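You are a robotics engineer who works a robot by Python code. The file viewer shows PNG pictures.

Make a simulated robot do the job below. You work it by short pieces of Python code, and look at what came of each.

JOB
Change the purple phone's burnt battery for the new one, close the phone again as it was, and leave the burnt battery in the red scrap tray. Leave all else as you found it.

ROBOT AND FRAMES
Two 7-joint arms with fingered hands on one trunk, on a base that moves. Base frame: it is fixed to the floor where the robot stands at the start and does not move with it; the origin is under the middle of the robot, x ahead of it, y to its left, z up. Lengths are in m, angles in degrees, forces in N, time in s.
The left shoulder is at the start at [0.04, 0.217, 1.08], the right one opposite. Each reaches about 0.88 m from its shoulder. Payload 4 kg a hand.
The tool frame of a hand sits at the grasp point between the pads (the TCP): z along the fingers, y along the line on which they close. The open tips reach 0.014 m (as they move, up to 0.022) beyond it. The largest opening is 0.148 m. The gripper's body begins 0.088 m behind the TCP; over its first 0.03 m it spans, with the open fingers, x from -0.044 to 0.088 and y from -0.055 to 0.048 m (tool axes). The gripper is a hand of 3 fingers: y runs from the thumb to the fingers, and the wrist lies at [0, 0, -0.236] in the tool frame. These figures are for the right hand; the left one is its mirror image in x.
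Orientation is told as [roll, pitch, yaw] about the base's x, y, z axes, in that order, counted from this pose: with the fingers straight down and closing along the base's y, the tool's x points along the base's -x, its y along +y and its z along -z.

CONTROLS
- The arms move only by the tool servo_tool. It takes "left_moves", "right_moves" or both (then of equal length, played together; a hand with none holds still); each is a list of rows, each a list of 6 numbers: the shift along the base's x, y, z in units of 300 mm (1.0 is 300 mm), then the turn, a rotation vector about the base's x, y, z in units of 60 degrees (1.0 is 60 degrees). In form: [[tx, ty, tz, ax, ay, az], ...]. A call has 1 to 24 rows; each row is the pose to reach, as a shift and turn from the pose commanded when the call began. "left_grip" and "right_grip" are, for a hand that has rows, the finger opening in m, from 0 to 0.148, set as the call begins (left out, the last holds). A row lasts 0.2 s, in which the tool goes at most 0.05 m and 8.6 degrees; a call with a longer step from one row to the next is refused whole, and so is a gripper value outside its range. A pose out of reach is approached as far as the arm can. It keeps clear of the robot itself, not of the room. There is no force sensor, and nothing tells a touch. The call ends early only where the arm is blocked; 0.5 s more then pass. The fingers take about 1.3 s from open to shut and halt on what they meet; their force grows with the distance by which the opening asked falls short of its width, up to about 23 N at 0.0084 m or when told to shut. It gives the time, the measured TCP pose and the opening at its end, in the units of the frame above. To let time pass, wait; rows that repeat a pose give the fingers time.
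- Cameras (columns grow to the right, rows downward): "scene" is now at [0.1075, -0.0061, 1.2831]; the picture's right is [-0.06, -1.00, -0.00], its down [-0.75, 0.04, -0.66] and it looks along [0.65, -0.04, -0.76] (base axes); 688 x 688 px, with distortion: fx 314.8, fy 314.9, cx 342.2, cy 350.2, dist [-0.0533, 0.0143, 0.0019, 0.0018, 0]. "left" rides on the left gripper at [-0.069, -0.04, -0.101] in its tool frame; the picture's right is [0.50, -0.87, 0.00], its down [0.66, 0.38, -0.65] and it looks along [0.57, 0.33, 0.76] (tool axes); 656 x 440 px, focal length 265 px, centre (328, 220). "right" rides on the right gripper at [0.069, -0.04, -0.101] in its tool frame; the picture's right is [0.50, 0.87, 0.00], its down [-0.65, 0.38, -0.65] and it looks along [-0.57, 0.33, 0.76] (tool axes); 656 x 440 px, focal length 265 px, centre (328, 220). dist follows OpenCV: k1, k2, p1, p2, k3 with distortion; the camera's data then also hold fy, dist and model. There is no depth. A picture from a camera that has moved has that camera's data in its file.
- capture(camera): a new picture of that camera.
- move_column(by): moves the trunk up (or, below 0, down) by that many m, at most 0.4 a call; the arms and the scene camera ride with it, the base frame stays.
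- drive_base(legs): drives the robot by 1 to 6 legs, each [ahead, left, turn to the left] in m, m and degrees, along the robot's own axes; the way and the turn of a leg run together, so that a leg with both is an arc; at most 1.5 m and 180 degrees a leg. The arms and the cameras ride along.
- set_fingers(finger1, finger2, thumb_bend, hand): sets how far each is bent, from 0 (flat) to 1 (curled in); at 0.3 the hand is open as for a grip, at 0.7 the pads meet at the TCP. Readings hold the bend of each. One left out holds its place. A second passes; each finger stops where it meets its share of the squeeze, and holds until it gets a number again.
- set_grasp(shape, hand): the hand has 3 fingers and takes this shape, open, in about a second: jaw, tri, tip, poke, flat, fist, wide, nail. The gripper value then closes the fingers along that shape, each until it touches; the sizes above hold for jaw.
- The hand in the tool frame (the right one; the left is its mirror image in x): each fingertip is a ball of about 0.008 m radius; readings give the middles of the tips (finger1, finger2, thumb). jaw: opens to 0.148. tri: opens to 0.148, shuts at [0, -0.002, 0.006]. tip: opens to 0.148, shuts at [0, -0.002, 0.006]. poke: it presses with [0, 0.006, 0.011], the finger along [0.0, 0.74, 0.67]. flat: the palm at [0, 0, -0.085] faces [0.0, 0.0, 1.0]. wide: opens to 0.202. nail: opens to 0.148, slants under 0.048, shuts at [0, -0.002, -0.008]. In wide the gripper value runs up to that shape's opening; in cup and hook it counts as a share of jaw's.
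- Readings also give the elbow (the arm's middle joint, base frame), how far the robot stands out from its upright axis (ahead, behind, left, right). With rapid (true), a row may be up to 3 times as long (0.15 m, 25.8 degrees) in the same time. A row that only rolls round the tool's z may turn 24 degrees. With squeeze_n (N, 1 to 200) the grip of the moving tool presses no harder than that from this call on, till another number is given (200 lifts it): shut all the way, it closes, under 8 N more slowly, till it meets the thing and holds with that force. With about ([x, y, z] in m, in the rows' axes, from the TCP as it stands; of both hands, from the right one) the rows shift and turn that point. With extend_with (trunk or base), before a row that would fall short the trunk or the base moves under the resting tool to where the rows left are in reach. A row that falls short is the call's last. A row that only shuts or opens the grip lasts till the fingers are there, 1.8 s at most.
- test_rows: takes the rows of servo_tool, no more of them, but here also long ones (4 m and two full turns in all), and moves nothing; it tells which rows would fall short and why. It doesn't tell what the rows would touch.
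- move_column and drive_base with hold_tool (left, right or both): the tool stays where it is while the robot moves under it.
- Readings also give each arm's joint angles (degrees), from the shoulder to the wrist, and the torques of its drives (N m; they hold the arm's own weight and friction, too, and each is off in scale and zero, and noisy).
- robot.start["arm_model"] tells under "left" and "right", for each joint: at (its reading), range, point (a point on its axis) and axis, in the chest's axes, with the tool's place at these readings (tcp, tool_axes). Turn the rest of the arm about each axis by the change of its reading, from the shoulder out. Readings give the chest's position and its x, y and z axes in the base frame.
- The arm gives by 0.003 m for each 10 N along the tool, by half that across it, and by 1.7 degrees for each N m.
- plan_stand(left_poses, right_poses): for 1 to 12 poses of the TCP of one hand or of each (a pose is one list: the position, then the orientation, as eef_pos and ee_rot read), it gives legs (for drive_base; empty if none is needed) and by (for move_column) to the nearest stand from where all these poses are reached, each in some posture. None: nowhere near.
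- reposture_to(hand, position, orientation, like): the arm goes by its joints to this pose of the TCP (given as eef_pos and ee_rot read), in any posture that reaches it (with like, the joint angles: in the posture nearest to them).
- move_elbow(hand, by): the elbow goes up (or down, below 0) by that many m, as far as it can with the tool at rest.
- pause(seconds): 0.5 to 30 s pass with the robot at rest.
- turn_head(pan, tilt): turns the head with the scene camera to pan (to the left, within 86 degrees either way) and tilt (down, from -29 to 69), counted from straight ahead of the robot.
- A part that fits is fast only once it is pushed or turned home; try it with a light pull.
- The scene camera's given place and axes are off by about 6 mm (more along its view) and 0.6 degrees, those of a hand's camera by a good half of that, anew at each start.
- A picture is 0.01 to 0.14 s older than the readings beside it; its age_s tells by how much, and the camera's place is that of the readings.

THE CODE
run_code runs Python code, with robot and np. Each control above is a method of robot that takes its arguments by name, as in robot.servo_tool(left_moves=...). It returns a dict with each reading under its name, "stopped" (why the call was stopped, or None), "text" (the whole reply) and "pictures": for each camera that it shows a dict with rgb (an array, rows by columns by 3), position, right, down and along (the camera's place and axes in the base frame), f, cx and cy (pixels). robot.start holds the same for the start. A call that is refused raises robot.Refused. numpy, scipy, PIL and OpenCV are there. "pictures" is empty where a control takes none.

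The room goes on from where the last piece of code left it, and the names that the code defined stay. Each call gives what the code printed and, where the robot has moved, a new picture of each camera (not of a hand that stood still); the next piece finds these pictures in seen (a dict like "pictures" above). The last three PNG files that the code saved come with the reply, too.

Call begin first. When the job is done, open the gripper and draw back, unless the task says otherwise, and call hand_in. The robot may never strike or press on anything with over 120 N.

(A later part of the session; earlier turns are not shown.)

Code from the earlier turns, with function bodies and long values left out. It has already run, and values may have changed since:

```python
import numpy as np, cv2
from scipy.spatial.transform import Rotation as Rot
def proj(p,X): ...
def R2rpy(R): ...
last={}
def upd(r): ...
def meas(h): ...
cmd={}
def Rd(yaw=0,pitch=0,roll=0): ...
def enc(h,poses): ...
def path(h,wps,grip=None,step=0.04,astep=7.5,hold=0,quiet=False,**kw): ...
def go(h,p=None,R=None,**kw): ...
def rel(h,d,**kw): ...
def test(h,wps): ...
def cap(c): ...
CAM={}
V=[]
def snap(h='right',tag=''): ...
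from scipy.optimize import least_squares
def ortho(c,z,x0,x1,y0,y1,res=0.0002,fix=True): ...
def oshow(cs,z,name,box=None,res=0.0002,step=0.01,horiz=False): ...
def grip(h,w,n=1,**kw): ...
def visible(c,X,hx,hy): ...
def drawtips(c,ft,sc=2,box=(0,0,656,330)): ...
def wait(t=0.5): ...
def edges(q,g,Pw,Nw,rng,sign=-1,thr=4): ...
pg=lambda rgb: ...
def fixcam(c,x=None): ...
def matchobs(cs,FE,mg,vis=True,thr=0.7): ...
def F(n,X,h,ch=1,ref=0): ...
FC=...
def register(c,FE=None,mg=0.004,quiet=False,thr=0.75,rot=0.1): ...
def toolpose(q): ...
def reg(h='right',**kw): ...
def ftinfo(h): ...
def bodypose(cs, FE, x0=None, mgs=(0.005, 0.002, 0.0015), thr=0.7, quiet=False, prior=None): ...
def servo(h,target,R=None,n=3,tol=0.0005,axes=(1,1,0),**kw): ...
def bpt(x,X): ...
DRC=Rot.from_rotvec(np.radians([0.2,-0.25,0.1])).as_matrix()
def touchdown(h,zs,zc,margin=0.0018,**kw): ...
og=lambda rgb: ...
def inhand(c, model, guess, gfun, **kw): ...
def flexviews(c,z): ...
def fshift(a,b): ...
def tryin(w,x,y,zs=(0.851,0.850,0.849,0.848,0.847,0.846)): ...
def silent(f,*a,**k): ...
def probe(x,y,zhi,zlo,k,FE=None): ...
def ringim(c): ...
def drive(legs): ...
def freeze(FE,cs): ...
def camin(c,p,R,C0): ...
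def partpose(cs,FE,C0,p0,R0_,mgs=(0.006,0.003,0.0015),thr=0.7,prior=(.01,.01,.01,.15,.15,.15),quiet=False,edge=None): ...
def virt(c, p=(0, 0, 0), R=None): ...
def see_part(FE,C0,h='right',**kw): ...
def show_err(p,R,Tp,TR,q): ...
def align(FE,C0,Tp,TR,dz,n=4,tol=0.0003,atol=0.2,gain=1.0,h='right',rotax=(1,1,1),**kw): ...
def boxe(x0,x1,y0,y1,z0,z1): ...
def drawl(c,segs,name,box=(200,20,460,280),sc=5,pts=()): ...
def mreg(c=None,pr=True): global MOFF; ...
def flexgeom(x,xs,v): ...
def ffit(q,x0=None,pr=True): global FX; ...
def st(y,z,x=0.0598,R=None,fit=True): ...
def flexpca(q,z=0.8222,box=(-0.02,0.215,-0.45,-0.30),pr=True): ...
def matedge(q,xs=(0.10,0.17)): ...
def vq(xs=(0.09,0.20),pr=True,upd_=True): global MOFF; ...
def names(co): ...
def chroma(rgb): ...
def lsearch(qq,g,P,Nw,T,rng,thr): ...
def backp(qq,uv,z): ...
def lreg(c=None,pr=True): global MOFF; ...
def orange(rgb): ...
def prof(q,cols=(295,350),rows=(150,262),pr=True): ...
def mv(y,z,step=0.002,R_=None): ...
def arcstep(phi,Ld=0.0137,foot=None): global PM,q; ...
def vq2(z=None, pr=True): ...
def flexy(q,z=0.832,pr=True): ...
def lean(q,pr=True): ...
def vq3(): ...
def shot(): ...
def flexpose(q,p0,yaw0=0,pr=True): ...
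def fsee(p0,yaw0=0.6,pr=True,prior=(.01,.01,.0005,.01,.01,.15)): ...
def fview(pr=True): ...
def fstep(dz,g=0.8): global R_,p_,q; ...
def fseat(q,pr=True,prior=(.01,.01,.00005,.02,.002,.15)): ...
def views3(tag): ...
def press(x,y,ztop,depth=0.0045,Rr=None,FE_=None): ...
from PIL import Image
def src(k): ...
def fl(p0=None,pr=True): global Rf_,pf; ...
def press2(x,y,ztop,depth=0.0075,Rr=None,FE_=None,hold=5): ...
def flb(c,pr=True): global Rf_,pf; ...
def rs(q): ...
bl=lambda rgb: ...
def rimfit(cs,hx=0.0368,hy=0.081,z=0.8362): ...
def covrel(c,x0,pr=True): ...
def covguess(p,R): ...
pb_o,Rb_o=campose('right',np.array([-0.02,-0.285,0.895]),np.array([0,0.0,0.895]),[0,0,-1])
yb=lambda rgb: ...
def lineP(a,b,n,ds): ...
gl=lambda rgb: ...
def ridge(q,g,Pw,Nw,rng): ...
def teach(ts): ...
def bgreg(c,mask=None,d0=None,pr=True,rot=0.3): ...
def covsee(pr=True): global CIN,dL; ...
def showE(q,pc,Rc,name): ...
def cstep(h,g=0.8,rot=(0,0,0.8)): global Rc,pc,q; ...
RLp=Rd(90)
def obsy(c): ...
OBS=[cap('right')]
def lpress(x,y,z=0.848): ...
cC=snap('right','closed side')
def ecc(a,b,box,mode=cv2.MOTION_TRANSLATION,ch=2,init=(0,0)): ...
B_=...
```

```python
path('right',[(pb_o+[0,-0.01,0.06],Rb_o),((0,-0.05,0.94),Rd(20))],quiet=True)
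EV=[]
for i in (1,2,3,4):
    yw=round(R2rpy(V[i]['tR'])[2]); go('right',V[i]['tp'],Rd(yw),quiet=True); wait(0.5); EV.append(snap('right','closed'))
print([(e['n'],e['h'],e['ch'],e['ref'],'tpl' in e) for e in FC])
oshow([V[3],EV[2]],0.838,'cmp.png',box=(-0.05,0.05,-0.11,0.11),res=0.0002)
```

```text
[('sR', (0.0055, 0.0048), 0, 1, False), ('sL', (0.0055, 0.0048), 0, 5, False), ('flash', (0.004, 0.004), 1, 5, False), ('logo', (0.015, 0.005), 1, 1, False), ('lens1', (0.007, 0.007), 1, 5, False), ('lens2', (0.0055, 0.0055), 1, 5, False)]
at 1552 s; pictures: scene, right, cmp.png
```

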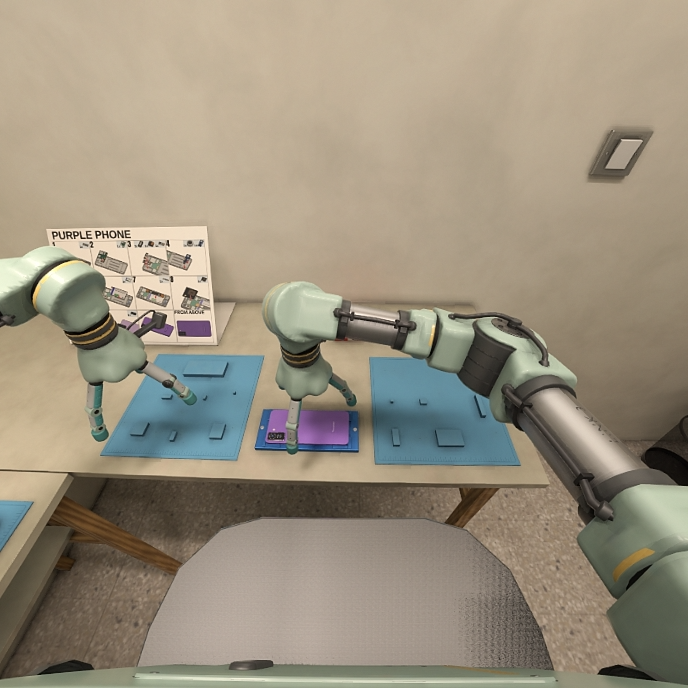

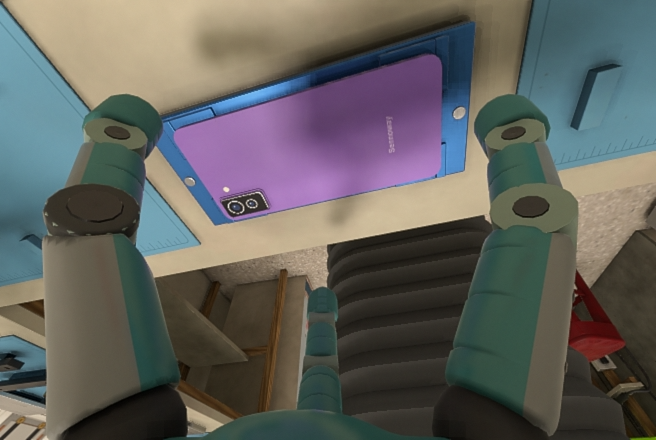

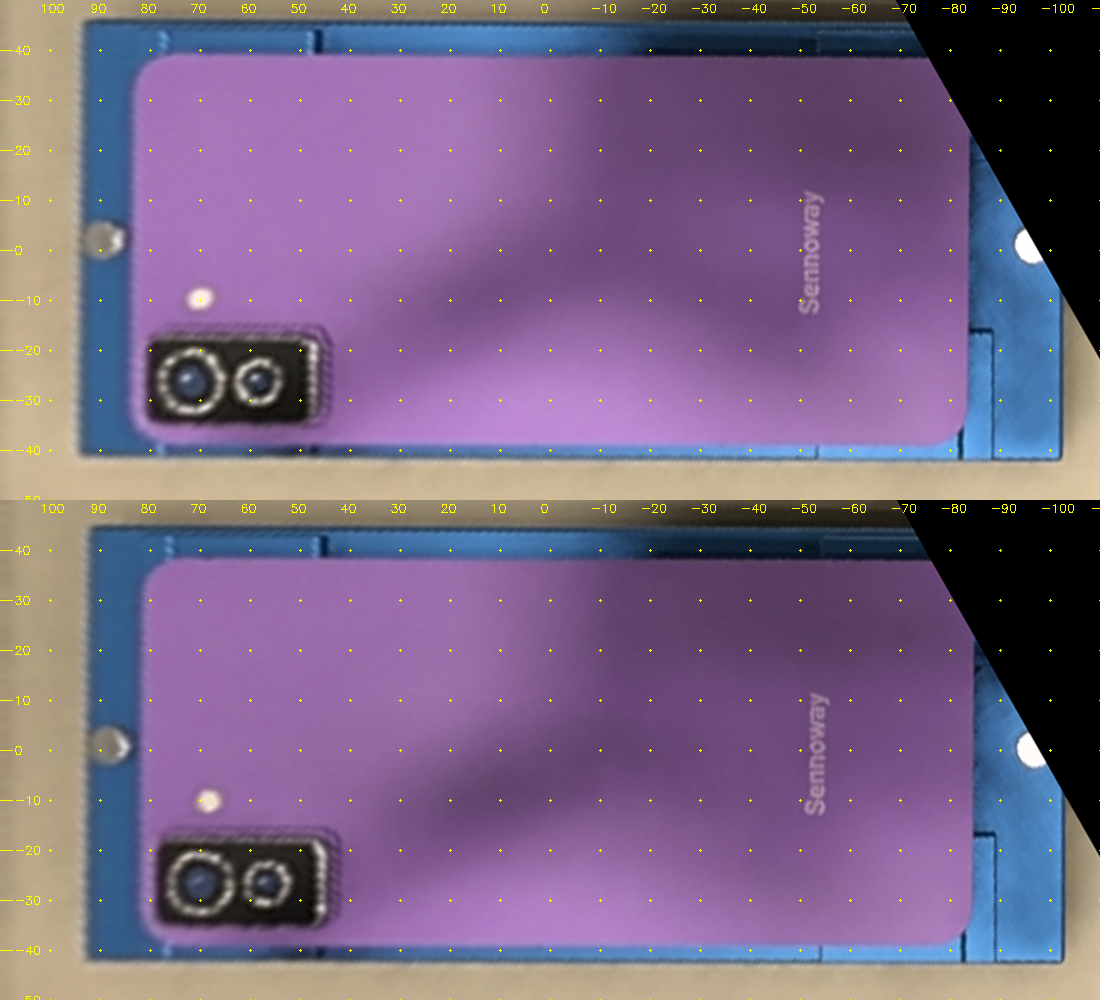

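```python
HF=[F('sR',(-0.0009,-0.0988,0.8303),(.0055,.0048),0),F('sL',(0.0005,0.0966,0.8299),(.0055,.0048),0)]+[F('c%d%d'%(a,b),(a*0.0455,b*0.101,0.8297),(.005,.005),0) for a in(-1,1) for b in(-1,1)]+[F('m%d'%b,(-0.068,b*0.132,0.8217),(.008,.008),0) for b in(-1,1)]
CF=[F(e['n'],e['X'],e['h'],1) for e in FC[2:]]+[F('k%d%d'%(a,b),(a*0.036,b*0.080,0.838),(.004,.004),0) for a in(-1,1) for b in(-1,1)][:0]
import copy
rows=[]
for i,c in zip((1,2,3,4),EV):
    r=fixcam(V[i]); r['fixed']=True
    H=[copy.deepcopy(e) for e in HF if visible(r,e['X'],*e['h'])]; freeze(H,[r])
    q=register(c,FE=H,mg=0.004,rot=0.15,thr=0.7)
    C=[copy.deepcopy(e) for e in CF if visible(r,e['X'],*e['h'])]; freeze(C,[r])
    for _,j,uv in matchobs([q],C,0.003,vis=False,thr=0.7): rows.append((q,C[j]['X'],uv,C[j]['n']))
O_=np.array([0,0,0.838])
def f(z): return np.ravel([proj(q,Rot.from_rotvec(z[3:]).apply(X-O_)+O_+z[:3])[0]-uv for q,X,uv,_ in rows])
o=least_squares(lambda z:np.r_[f(z)/0.15,z[4]/0.003],np.zeros(6),x_scale=0.001,loss='soft_l1')
print('cover shift vs start mm',np.round(o.x[:3]*1e3,2),'deg',np.round(np.degrees(o.x[3:]),2),'rms px',np.sqrt((f(o.x)**2).mean()).round(2),len(rows),'sd',np.round(np.sqrt(np.diag(np.linalg.inv(o.jac.T@o.jac)))[:3]*1e3,2))
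```

```text
reg ['sR', 'sL', 'c11'] rms px 0.07 d [0.6  0.29 1.18] [ 0.01 -0.06  0.08] tcp [ -0.53 -10.59 902.94]
reg ['sL', 'c-11', 'c11', 'm1'] rms px 0.04 d [-0.41  0.21 -2.51] [-0.1   0.05  0.03] tcp [  2.56  -6.8  903.84]
reg ['sL', 'c-1-1', 'c-11', 'c11', 'm1'] rms px 0.03 d [0.8  0.25 0.77] [ 0.02 -0.02 -0.11] tcp [ -0.38  -8.96 904.17]
reg ['sL', 'c-1-1', 'c-11', 'c1-1', 'm1'] rms px 0.16 d [-0.91  0.39  0.02] [-0.07  0.01 -0.02] tcp [  0.39  -7.17 902.82]
cover shift vs start mm [ 0.54 -0.49 -0.05] deg [ 0.02 -0.02  0.1 ] rms px 0.11 16 sd [0.04 0.05 0.11]
at 1552 s; pictures: none, as the robot has not moved
```

```python
path('right',[((0,-0.06,0.94),Rd(70)),((0.008,-0.105,0.90),Rd(0))],quiet=True)
upd(robot.set_grasp(shape='poke',hand='right')); wait(0.5)
print(last['right_fingertips'],last['right_bend'])
c=snap('right'); Image.fromarray(drawtips(c,np.array(last['right_fingertips']),sc=2,box=(0,0,656,440))).save('pk.png')
Rt=Rot.from_euler('y',-25,degrees=True).as_matrix()@Rd(0)
print(np.round(Rt@CAM['right'][0]*1e3),np.round(np.array(last['right_fingertips'])@Rt.T*1e3))
test('right',[((0.008,-0.10,0.87),Rt),((0.008,-0.095,0.846),Rt)])
test('left',[((0,0.2,0.95),Rd(90)),((0.008,0.105,0.90),Rd(180)),((0.008,0.095,0.846),Rd(180))])
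```

```text
[[0.0157, 0.0096, -0.0323], [-0.0168, 0.0092, -0.0318], [0.0005, 0.0003, 0.0056]] [0.78, 0.78, 0.89]
[-105.  -39.   62.] [[-28.  10.  23.]
 [  2.   9.  36.]
 [  2.   0.  -5.]]
every row is in reach
right fingertips at the last pose, as now bent (base frame): [[0.688, -0.203, 0.869], [0.716, -0.215, 0.882], [0.713, -0.223, 0.841]]
every row is in reach
left fingertips at the last pose, as now bent (base frame): [[0.699, -0.057, 0.84], [0.831, -0.11, 0.84], [0.811, 0.032, 0.84]]
at 1558 s; pictures: scene, right, pk.png
```

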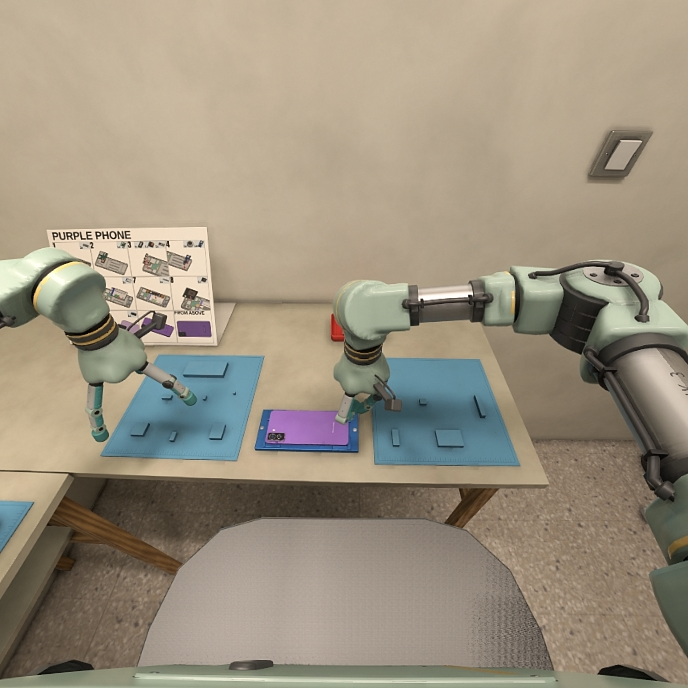

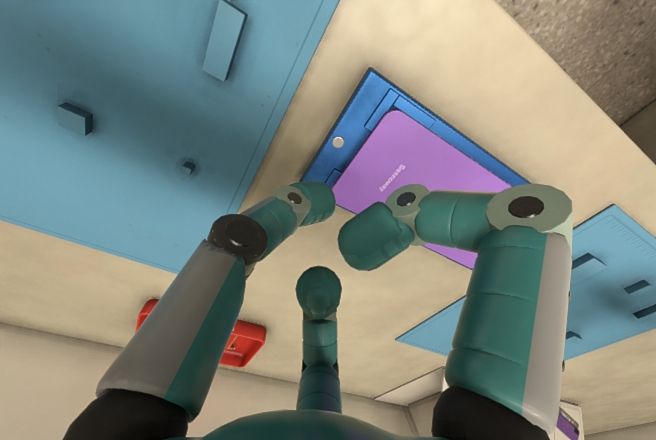

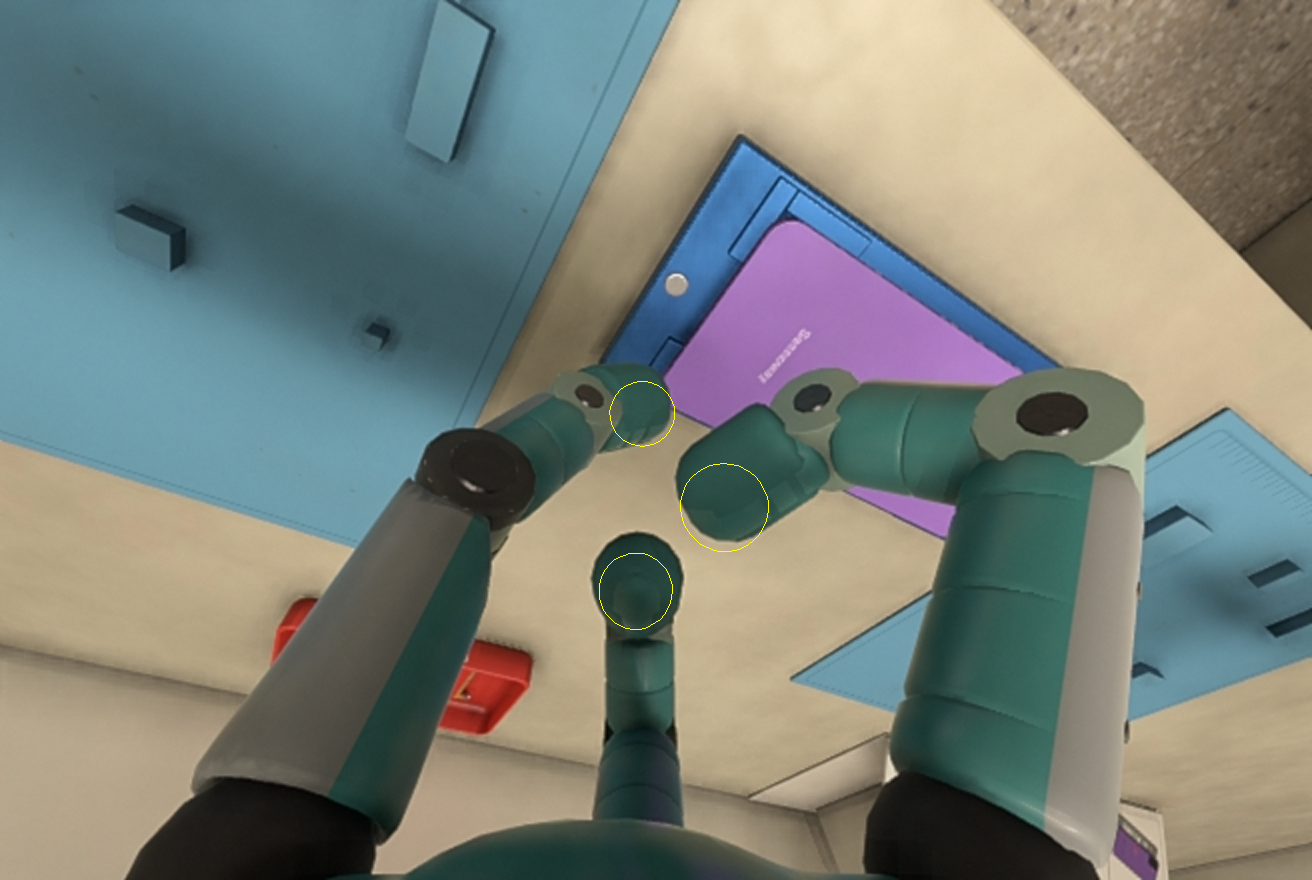

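```python
RT_=Rot.from_euler('x',10,degrees=True).as_matrix()@DRC@Rd(22)
# reference features in the present state
EVr=[]
for i,c in zip((1,2,3,4),EV):
    r=fixcam(V[i]); r['fixed']=True
    H=[copy.deepcopy(e) for e in HF if visible(r,e['X'],*e['h'])]; freeze(H,[r]); EVr.append(register(c,FE=H,mg=0.004,rot=0.15,thr=0.7,quiet=True))
path('left',[((0,0.22,0.95),Rd(90)),((0.0,0.13,0.92),Rd(180))],quiet=True)
upd(robot.set_grasp(shape='poke',hand='left'))
go('left',(0.0,0.098,0.87),Rd(180),quiet=True,step=0.015)
go('right',(0.0,-0.101,0.87),RT_,quiet=True,step=0.015)
go('right',(0.0,-0.101,0.852),RT_,step=0.005,hold=1); cr=snap('right','pull')
go('left',(0.0,0.098,0.852),Rd(180),step=0.005,hold=1); cl=snap('left','pull')
Image.fromarray(np.hstack([drawtips(c_,np.array(last[c_['hand']+'_fingertips'])[2:],sc=3,box=(180,40,480,300)) for c_ in (cr,cl)])).save('pk2.png')
```

```text
right t=1569.7 pos [ 0.0009 -0.1008  0.8515] rpy [ 9.4 -3.7 22. ] err mm [ 0.9  0.2 -0.5] deg [-0.1  0.3  0.2] w 0.0001 stopped None
left t=1570.9 pos [-0.001   0.0988  0.852 ] rpy [  0.2  -0.1 179.9] err mm [-1.   0.8  0. ] deg [-0.2  0.1 -0.1] w 0.0 stopped None
at 1571 s; pictures: scene, right, left, pk2.png
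```

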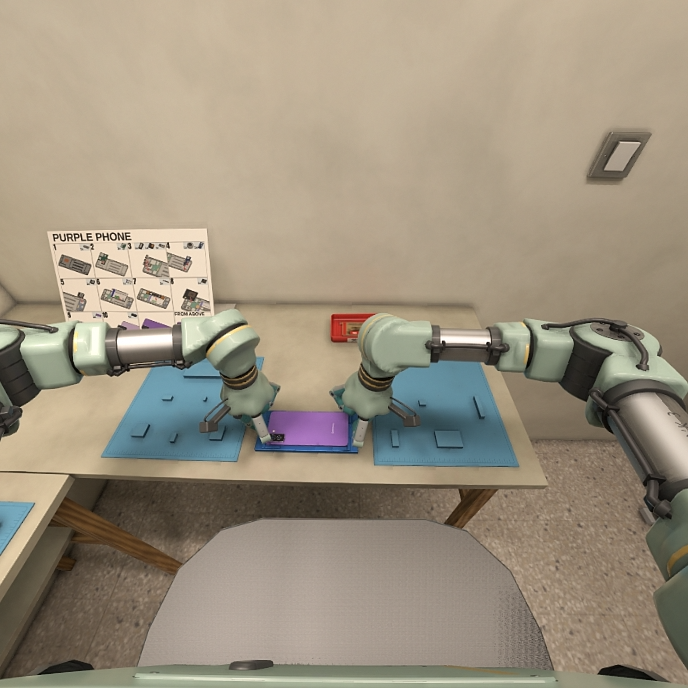

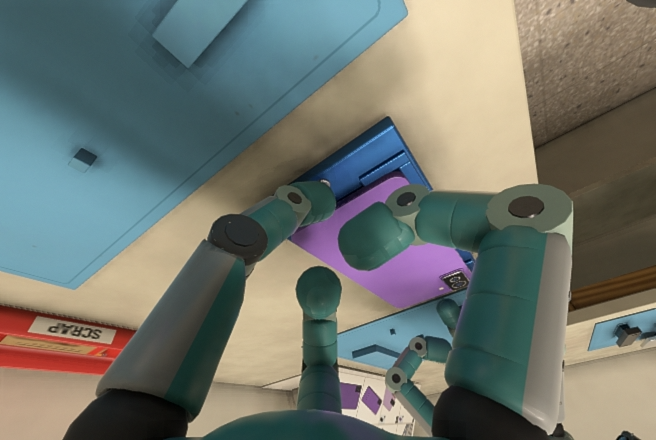

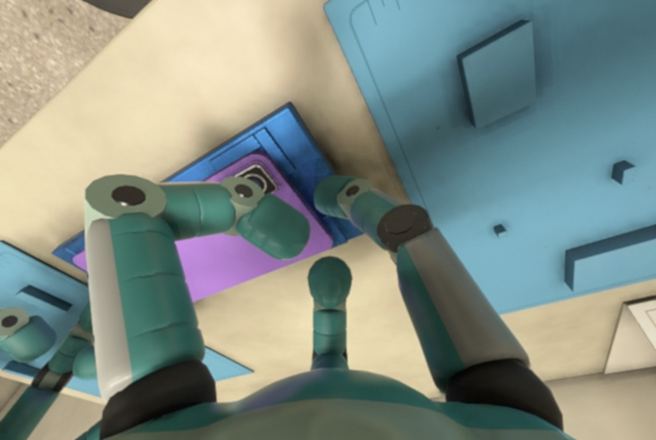

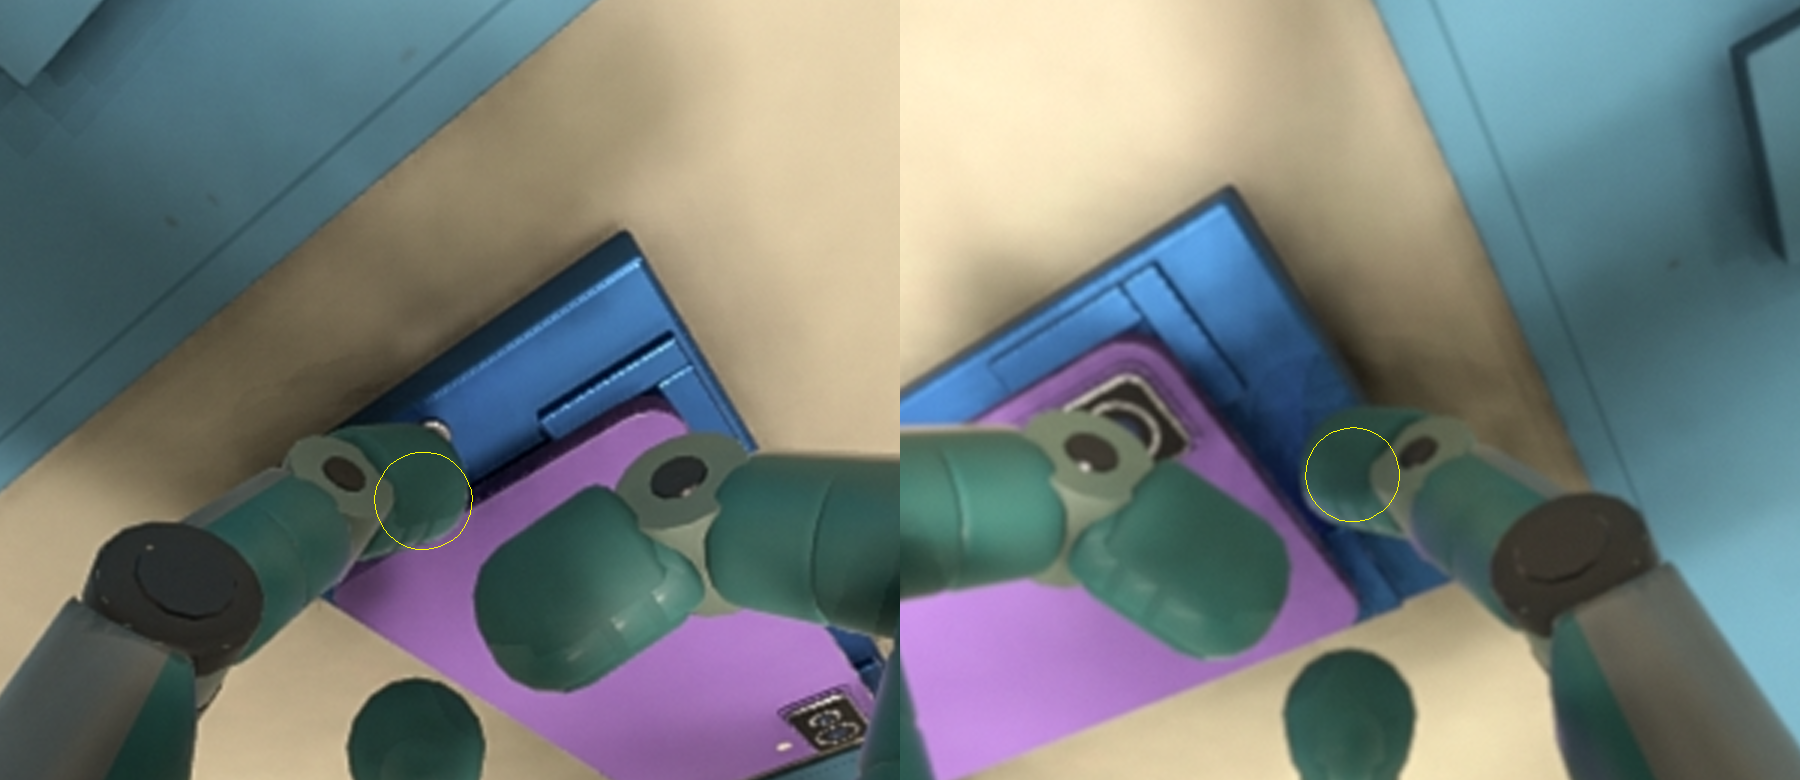

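```python
for h,y,R_ in (('right',-0.0957,RT_),('left',0.0925,Rd(180))):
    go(h,(0.0,y,0.852),R_,quiet=True,step=0.003)
    for z in (0.848,0.8465,0.845,0.8435,0.842):
        go(h,(0.0,y,z),R_,quiet=True,step=0.002,hold=1); m=meas(h)[0]; print(h,z,np.round(m*1e3,1),np.round(np.array(last[h+'_fingertips'])[2]*1e3,1))
        if m[2]-z>0.0022: break
cr=snap('right','pull'); cl=snap('left','pull')
Image.fromarray(np.hstack([cv2.resize(c_['rgb'][110:260,u0:u0+170],None,fx=5,fy=5,interpolation=cv2.INTER_CUBIC) for c_,u0 in ((cr,260),(cl,220))])).save('pk3.png')
```

```text
right 0.848 [  1.  -95.  848.1] [0.5 0.3 5.6]
right 0.8465 [ -0.3 -95.9 846.9] [0.5 0.3 5.6]
right 0.845 [  0.9 -95.1 844.9] [0.5 0.3 5.6]
right 0.8435 [  1.4 -95.4 845.1] [0.5 0.3 5.6]
right 0.842 [  2.  -97.1 844.7] [-0.5  1.3  4.8]
left 0.848 [ -0.5  94.2 847.2] [ 0.1 -0.3  6.6]
left 0.8465 [ -1.1  92.8 846.4] [ 0.1 -0.3  6.6]
left 0.845 [  0.9  92.9 844.3] [ 0.1 -0.3  6.6]
left 0.8435 [  0.9  93.1 844. ] [ 0.1 -0.3  6.6]
left 0.842 [ -0.1  94.2 844.7] [-0.4  1.4  4.6]
at 1579 s; pictures: scene, right, left, pk3.png
```

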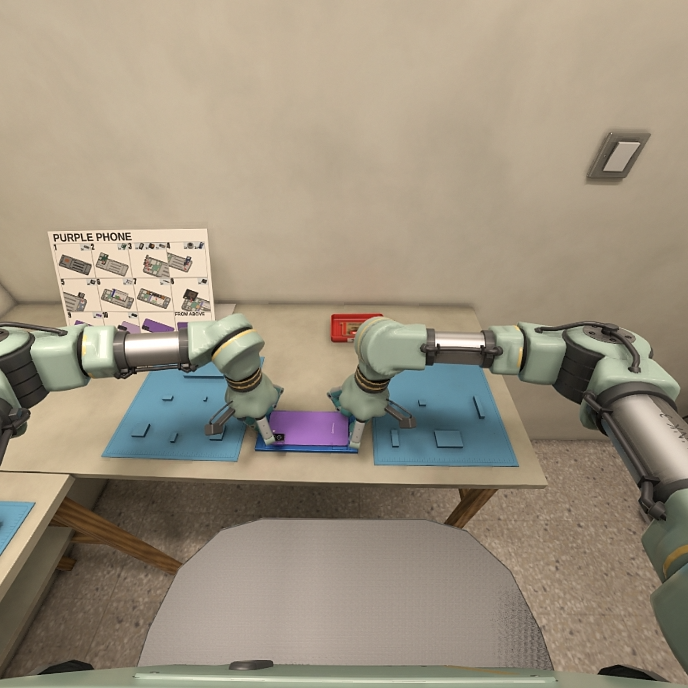

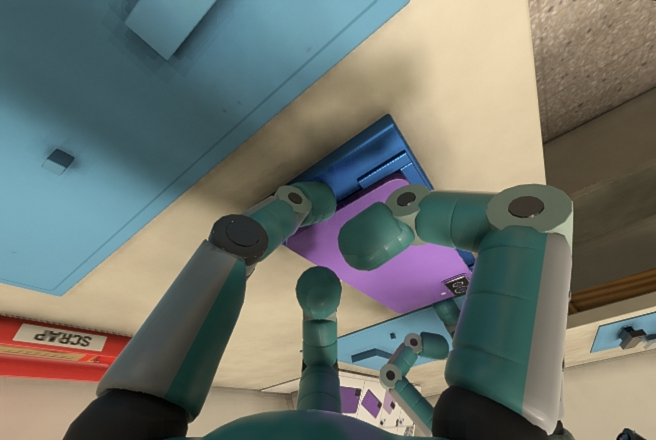

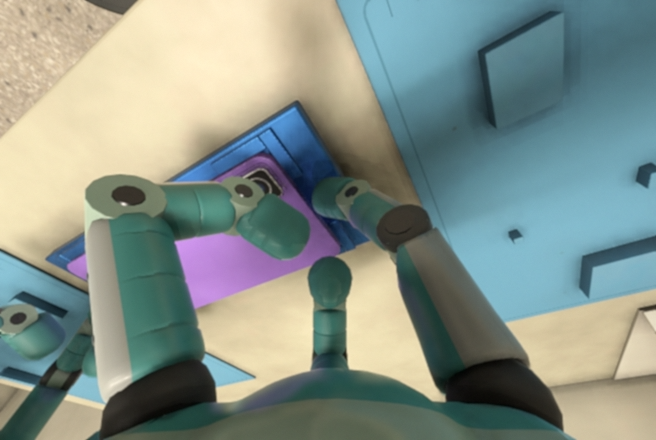

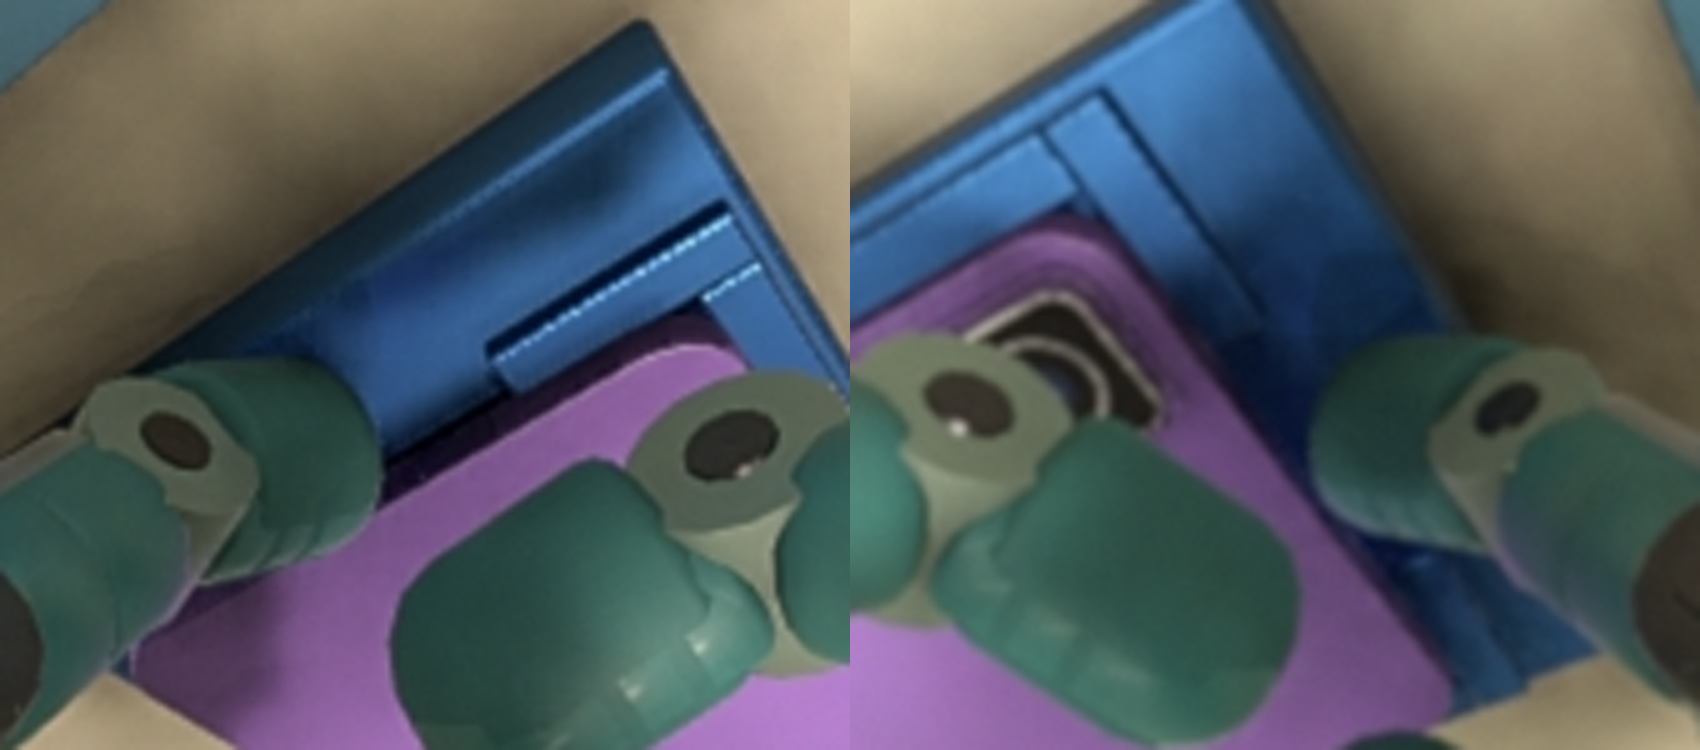

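```python
go('right',(0.0,-0.0957,0.8449),RT_,quiet=True,step=0.002,hold=1); go('left',(0.0,0.0925,0.8449),Rd(180),quiet=True,step=0.002,hold=1)
r0=fixcam(snap('right','pull')); r0['fixed']=True
HR=[F('pc',(-0.0445,-0.1005,0.8297),(.005,.004),2),F('be',(-0.0175,-0.089,0.8320),(.004,.0028),2),F('bc',(-0.042,-0.087,0.8327),(.004,.004),2),F('mc',(-0.068,-0.133,0.8217),(.008,.008),0),F('rest',(0.03,-0.205,0.826),(.01,.01),2)]
HR=[e for e in HR if visible(r0,e['X'],*e['h'])]; freeze(HR,[r0]); print([e['n'] for e in HR])
PE=np.array([(x,-0.0825,0.838) for x in np.arange(-0.028,-0.008,0.001)]); NE=np.tile([0,-1.,0],(len(PE),1))
def trk(pr=True):
    c=snap('right','pull'); q=register(c,FE=HR,quiet=True,rot=0.15,mg=0.003,thr=0.7); q['tcp'],q['R']=toolpose(q)
    E=edges(q,q['rgb'][...,0].astype(float),PE,NE,7,-1,25); y=np.median([backp(q,uv,0.838)[1] for _,uv,_ in E])
    if pr: print('cmd R',np.round(cmd['right'][0][1:]*1e3,1),'L',np.round(cmd['left'][0][1:]*1e3,1),'| tcp R',np.round(q['tcp']*1e3,1),'meas L',np.round(meas('left')[0]*1e3,1),'| cover edge y %.2f'%(y*1e3))
    return q,y
q,y0=trk()
for k in range(8):
    rel('right',(0,0.0007,0),quiet=True,hold=1); q,y=trk()
    if y-y0>0.00025: break
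y1=y
for k in range(8):
    rel('left',(0,-0.0007,0),quiet=True,hold=1); q,y=trk()
    if y1-y>0.00015: break
```

```text
['pc', 'be', 'bc']
cmd R [-95.7 844.9] L [ 92.5 844.9] | tcp R [  0.6 -96.  845.4] meas L [ -1.2  92.9 845.9] | cover edge y -84.92
cmd R [-95.  844.9] L [ 92.5 844.9] | tcp R [  0.6 -94.5 845.2] meas L [ -0.1  93.7 845.1] | cover edge y -84.95
cmd R [-94.3 844.9] L [ 92.5 844.9] | tcp R [  0.7 -94.3 845.1] meas L [ -0.5  92.6 845.7] | cover edge y -84.90
cmd R [-93.6 844.9] L [ 92.5 844.9] | tcp R [  0.9 -93.8 844.9] meas L [ -0.6  92.5 845.8] | cover edge y -84.97
cmd R [-92.9 844.9] L [ 92.5 844.9] | tcp R [  0.8 -92.9 846.1] meas L [ -0.5  92.6 845.8] | cover edge y -84.85
cmd R [-92.2 844.9] L [ 92.5 844.9] | tcp R [  0.8 -93.  846.4] meas L [ -0.5  92.6 845.8] | cover edge y -84.86
cmd R [-91.5 844.9] L [ 92.5 844.9] | tcp R [  1.3 -90.6 845.3] meas L [ -0.6  92.4 845.9] | cover edge y -84.11
cmd R [-91.5 844.9] L [ 91.8 844.9] | tcp R [  1.2 -90.4 845.3] meas L [ -2.1  91.9 844.7] | cover edge y -84.15
cmd R [-91.5 844.9] L [ 91.1 844.9] | tcp R [  1.2 -90.3 845.2] meas L [  0.8  92.9 844.6] | cover edge y -84.15
cmd R [-91.5 844.9] L [ 90.4 844.9] | tcp R [  1.2 -90.3 845.2] meas L [  0.2  91.1 845.6] | cover edge y -84.14
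cmd R [-91.5 844.9] L [ 89.7 844.9] | tcp R [  1.1 -90.4 845.3] meas L [  0.   90.1 846.3] | cover edge y -84.11
cmd R [-91.5 844.9] L [ 89.  844.9] | tcp R [  1.3 -90.6 844.8] meas L [ -1.6  89.8 846.1] | cover edge y -84.17
cmd R [-91.5 844.9] L [ 88.3 844.9] | tcp R [  1.1 -90.4 844.9] meas L [ -1.6  89.5 846.3] | cover edge y -84.18
cmd R [-91.5 844.9] L [ 87.6 844.9] | tcp R [  1.1 -90.3 844.9] meas L [  0.8  88.6 845.1] | cover edge y -84.17
cmd R [-91.5 844.9] L [ 86.9 844.9] | tcp R [  1.1 -90.5 845.3] meas L [  0.9  88.5 845.4] | cover edge y -84.18
at 1591 s; pictures: scene, right, left
```

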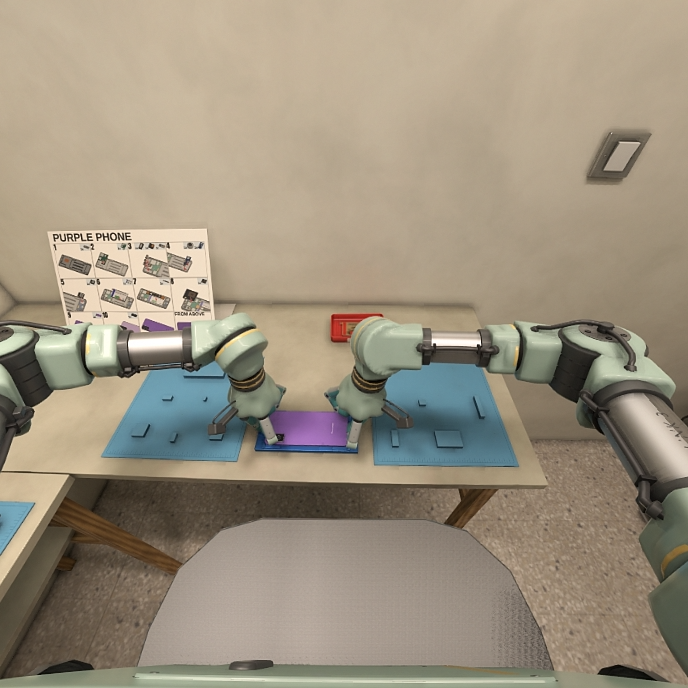

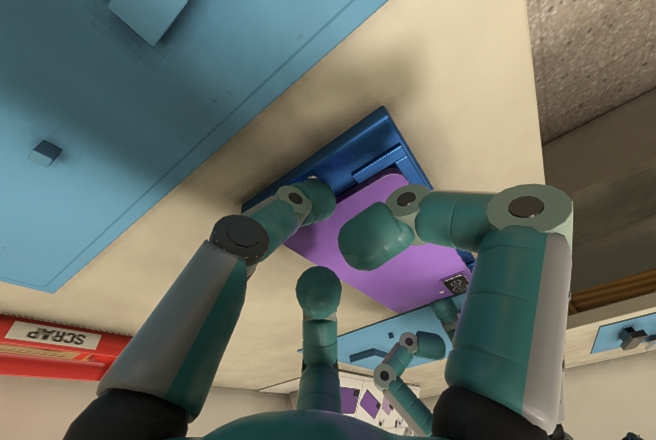

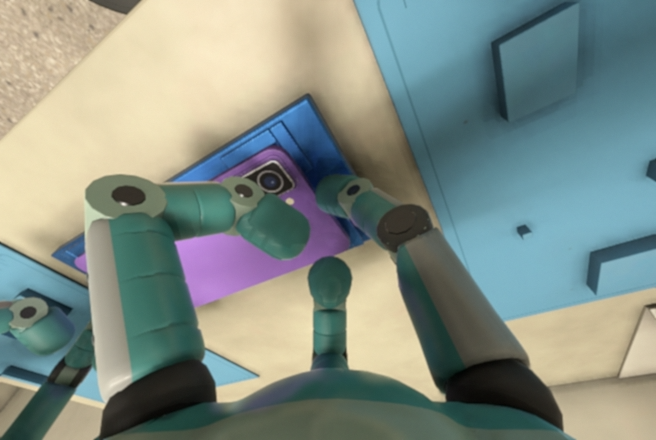

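```python
y1=y
for k in range(6):
    rel('left',(0,-0.0006,0),quiet=True,hold=1); q,y=trk(); print('   tips',np.round(np.array(last['left_fingertips'])[2]*1e3,1),np.round(np.array(last['right_fingertips'])[2]*1e3,1))
    if y1-y>0.0002: break
cr=snap('right','pull'); cl=snap('left','pull')
Image.fromarray(np.hstack([cv2.resize(c_['rgb'][100:250,u0:u0+170],None,fx=5,fy=5,interpolation=cv2.INTER_CUBIC) for c_,u0 in ((cr,260),(cl,220))])).save('pk4.png')
```

```text
cmd R [-91.5 844.9] L [ 86.3 844.9] | tcp R [  1.1 -90.6 845.5] meas L [  1.3  88.3 845.4] | cover edge y -84.21
   tips [ 0.3 -0.9  7.4] [-0.6 -0.3  6.9]
cmd R [-91.5 844.9] L [ 85.7 844.9] | tcp R [  1.2 -90.6 845.2] meas L [  0.2  86.9 844.8] | cover edge y -84.44
   tips [-0.4 -1.4  5.7] [-0.1  0.2  6.4]
at 1592 s; pictures: scene, pk4.png
```

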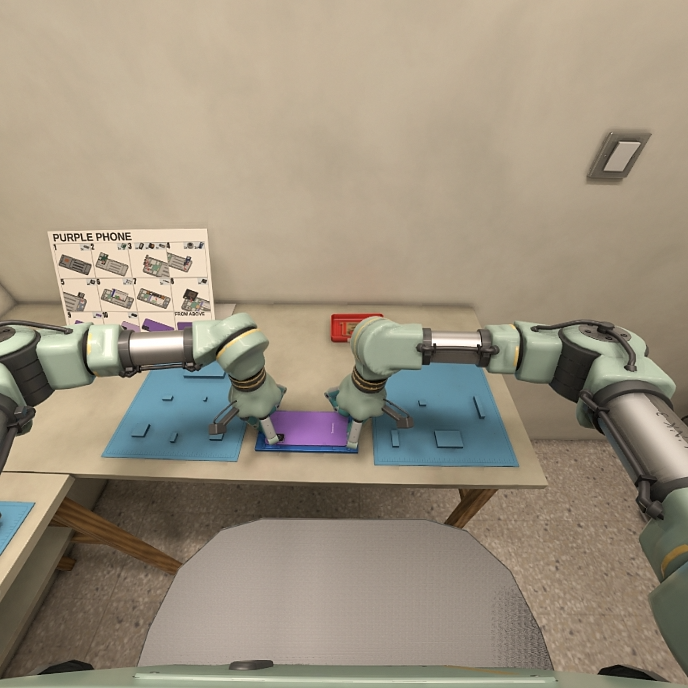

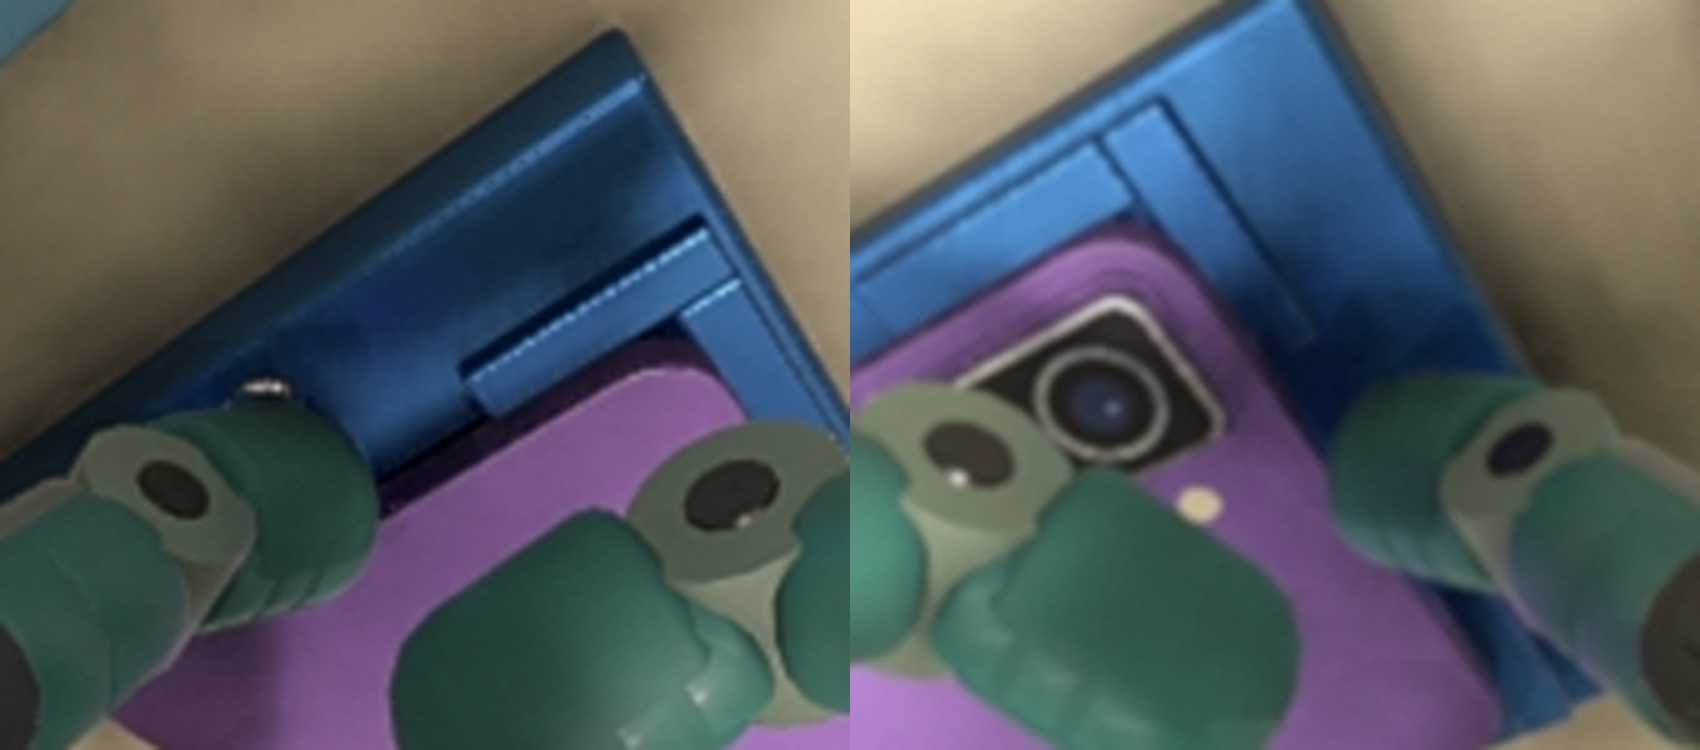

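```python
def both(dl,dr,hold=2):
    pl=(cmd['left'][0]+np.array(dl,float),cmd['left'][1]); pr_=(cmd['right'][0]+np.array(dr,float),cmd['right'][1])
    r=upd(robot.servo_tool(left_moves=enc('left',[pl]*(hold+1)),right_moves=enc('right',[pr_]*(hold+1))))
    cmd['left'],cmd['right']=pl,pr_
    if r['stopped']: print('STOPPED',r['stopped'])
both((0,-0.0007,0),(0,0.001,0)); q,y=trk(); P=[q]
for k in range(3):
    both((0,0,0.001),(0,0,0.001)); q,y=trk(); P.append(q)
    print('   tips',np.round(np.array(last['left_fingertips'])[2]*1e3,1),np.round(np.array(last['right_fingertips'])[2]*1e3,1))
def endv(q): 
    im=ortho(q,0.8297,-0.05,0.005,-0.105,-0.06,0.0001); return np.clip(255*(im/255.)**0.6,0,255).astype(np.uint8)
Image.fromarray(np.hstack([endv(c_) for c_ in P])).save('pk5.png')
```

```text
cmd R [-90.5 844.9] L [ 85.  844.9] | tcp R [  0.5 -90.6 845.9] meas L [ -0.1  86.5 844.7] | cover edge y -85.06
cmd R [-90.5 845.9] L [ 85.  845.9] | tcp R [  0.7 -90.8 846.8] meas L [ -0.1  86.4 844.8] | cover edge y -85.02
   tips [-0.4 -1.4  5.7] [-0.3 -0.2  6.1]
cmd R [-90.5 846.9] L [ 85.  846.9] | tcp R [  0.9 -90.8 847.5] meas L [ -0.2  87.2 845.3] | cover edge y -85.04
   tips [ 0.  -0.2  6.1] [-0.3 -0.2  6.1]
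cmd R [-90.5 847.9] L [ 85.  847.9] | tcp R [  1.  -90.7 848.9] meas L [  0.1  87.3 847.9] | cover edge y -85.03
   tips [0.2 0.9 5.7] [0.2 0.8 5.9]
at 1595 s; pictures: scene, right, pk5.png
```

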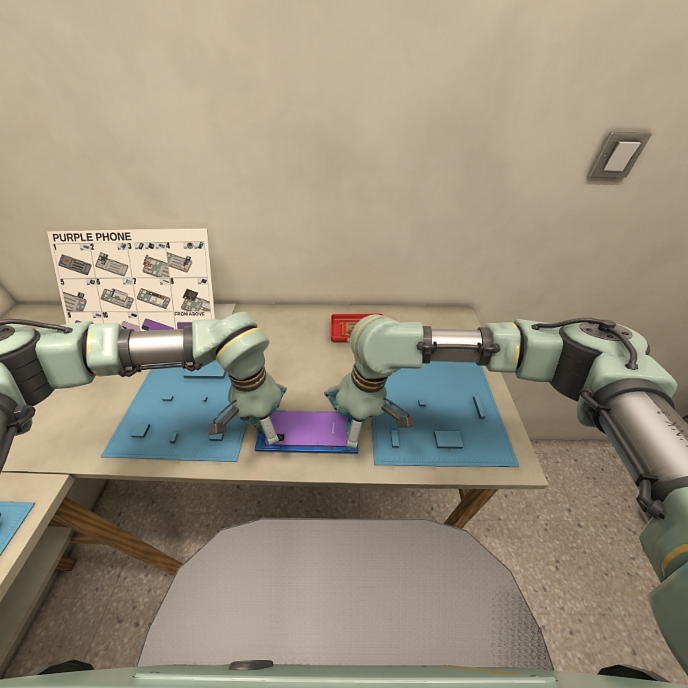

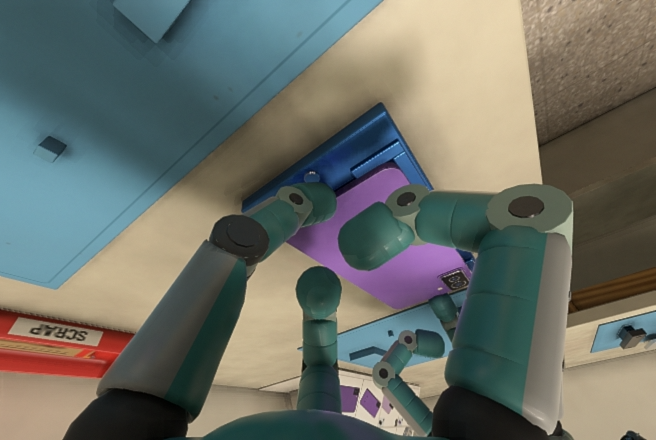

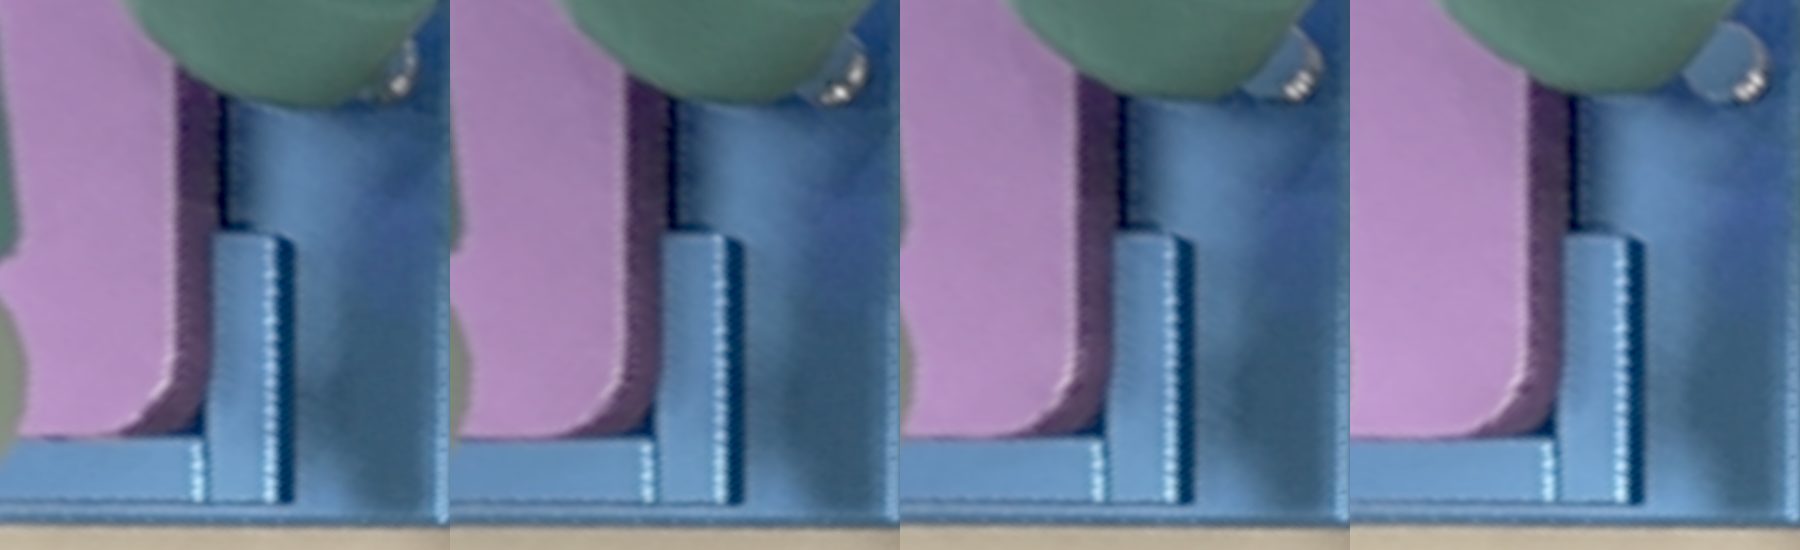

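```python
both((0,0.004,0.001),(0,-0.004,0.001),hold=0); both((0,0.006,0.012),(0,-0.004,0.012),hold=0)
RT_=Rot.from_euler('x',24,degrees=True).as_matrix()@DRC@Rd(8); RL_=Rot.from_euler('x',-24,degrees=True).as_matrix()@Rd(180)
test('right',[((0,-0.1,0.86),RT_),((0,-0.093,0.84),RT_)]); test('left',[((0,0.1,0.86),RL_),((0,0.089,0.84),RL_)])
ZT={}
for h,y,R_ in (('right',-0.0985,RT_),('left',0.094,RL_)):
    go(h,(0.0,y,0.86),R_,quiet=True,step=0.005,astep=5); go(h,(0.0,y,0.850),R_,quiet=True,step=0.004)
    for z in (0.8465,0.845,0.8435,0.842,0.8405,0.839):
        go(h,(0.0,y,z),R_,quiet=True,step=0.002,hold=1); m=meas(h)[0]; print(h,z,np.round(m*1e3,1),np.round(np.array(last[h+'_fingertips'])[2]*1e3,1))
        if m[2]-z>0.002: break
    ZT[h]=m[2]; go(h,(0.0,y,m[2]),R_,quiet=True,step=0.002,hold=1)
cr=snap('right','pull'); cl=snap('left','pull')
Image.fromarray(np.hstack([cv2.resize(c_['rgb'][110:260,u0:u0+170],None,fx=5,fy=5,interpolation=cv2.INTER_CUBIC) for c_,u0 in ((cr,260),(cl,220))])).save('pk6.png')
```

```text
every row is in reach
right fingertips at the last pose, as now bent (base frame): [[0.686, -0.217, 0.873], [0.717, -0.226, 0.874], [0.705, -0.215, 0.835]]
every row is in reach
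left fingertips at the last pose, as now bent (base frame): [[0.757, -0.039, 0.873], [0.787, -0.05, 0.873], [0.769, -0.052, 0.835]]
right 0.8465 [  1.6 -98.2 847.8] [0.4 0.4 6.3]
right 0.845 [  1.2 -98.2 845.2] [0.4 0.4 6.3]
right 0.8435 [  2.  -98.8 843.5] [0.4 0.4 6.3]
right 0.842 [  1.8 -97.6 842.6] [0.2 1.6 6.1]
right 0.8405 [  0.6 -97.5 841.9] [-0.4  2.   4.5]
right 0.839 [  0.6 -97.3 842.3] [-0.4  1.6  5.4]
left 0.8465 [ -1.7  93.8 846.5] [ 0.2 -0.2  5.7]
left 0.845 [ -1.7  94.2 846.4] [ 0.2 -0.2  5.7]
left 0.8435 [ -0.4  94.6 843.1] [ 0.2 -0.2  5.7]
left 0.842 [ -0.4  95.7 840.5] [-0.3  0.4  5.2]
left 0.8405 [  1.   93.9 841.1] [0.1 2.  5.6]
left 0.839 [  1.   93.9 841. ] [0.1 2.  5.6]
at 1613 s; pictures: scene, right, left, pk6.png
```

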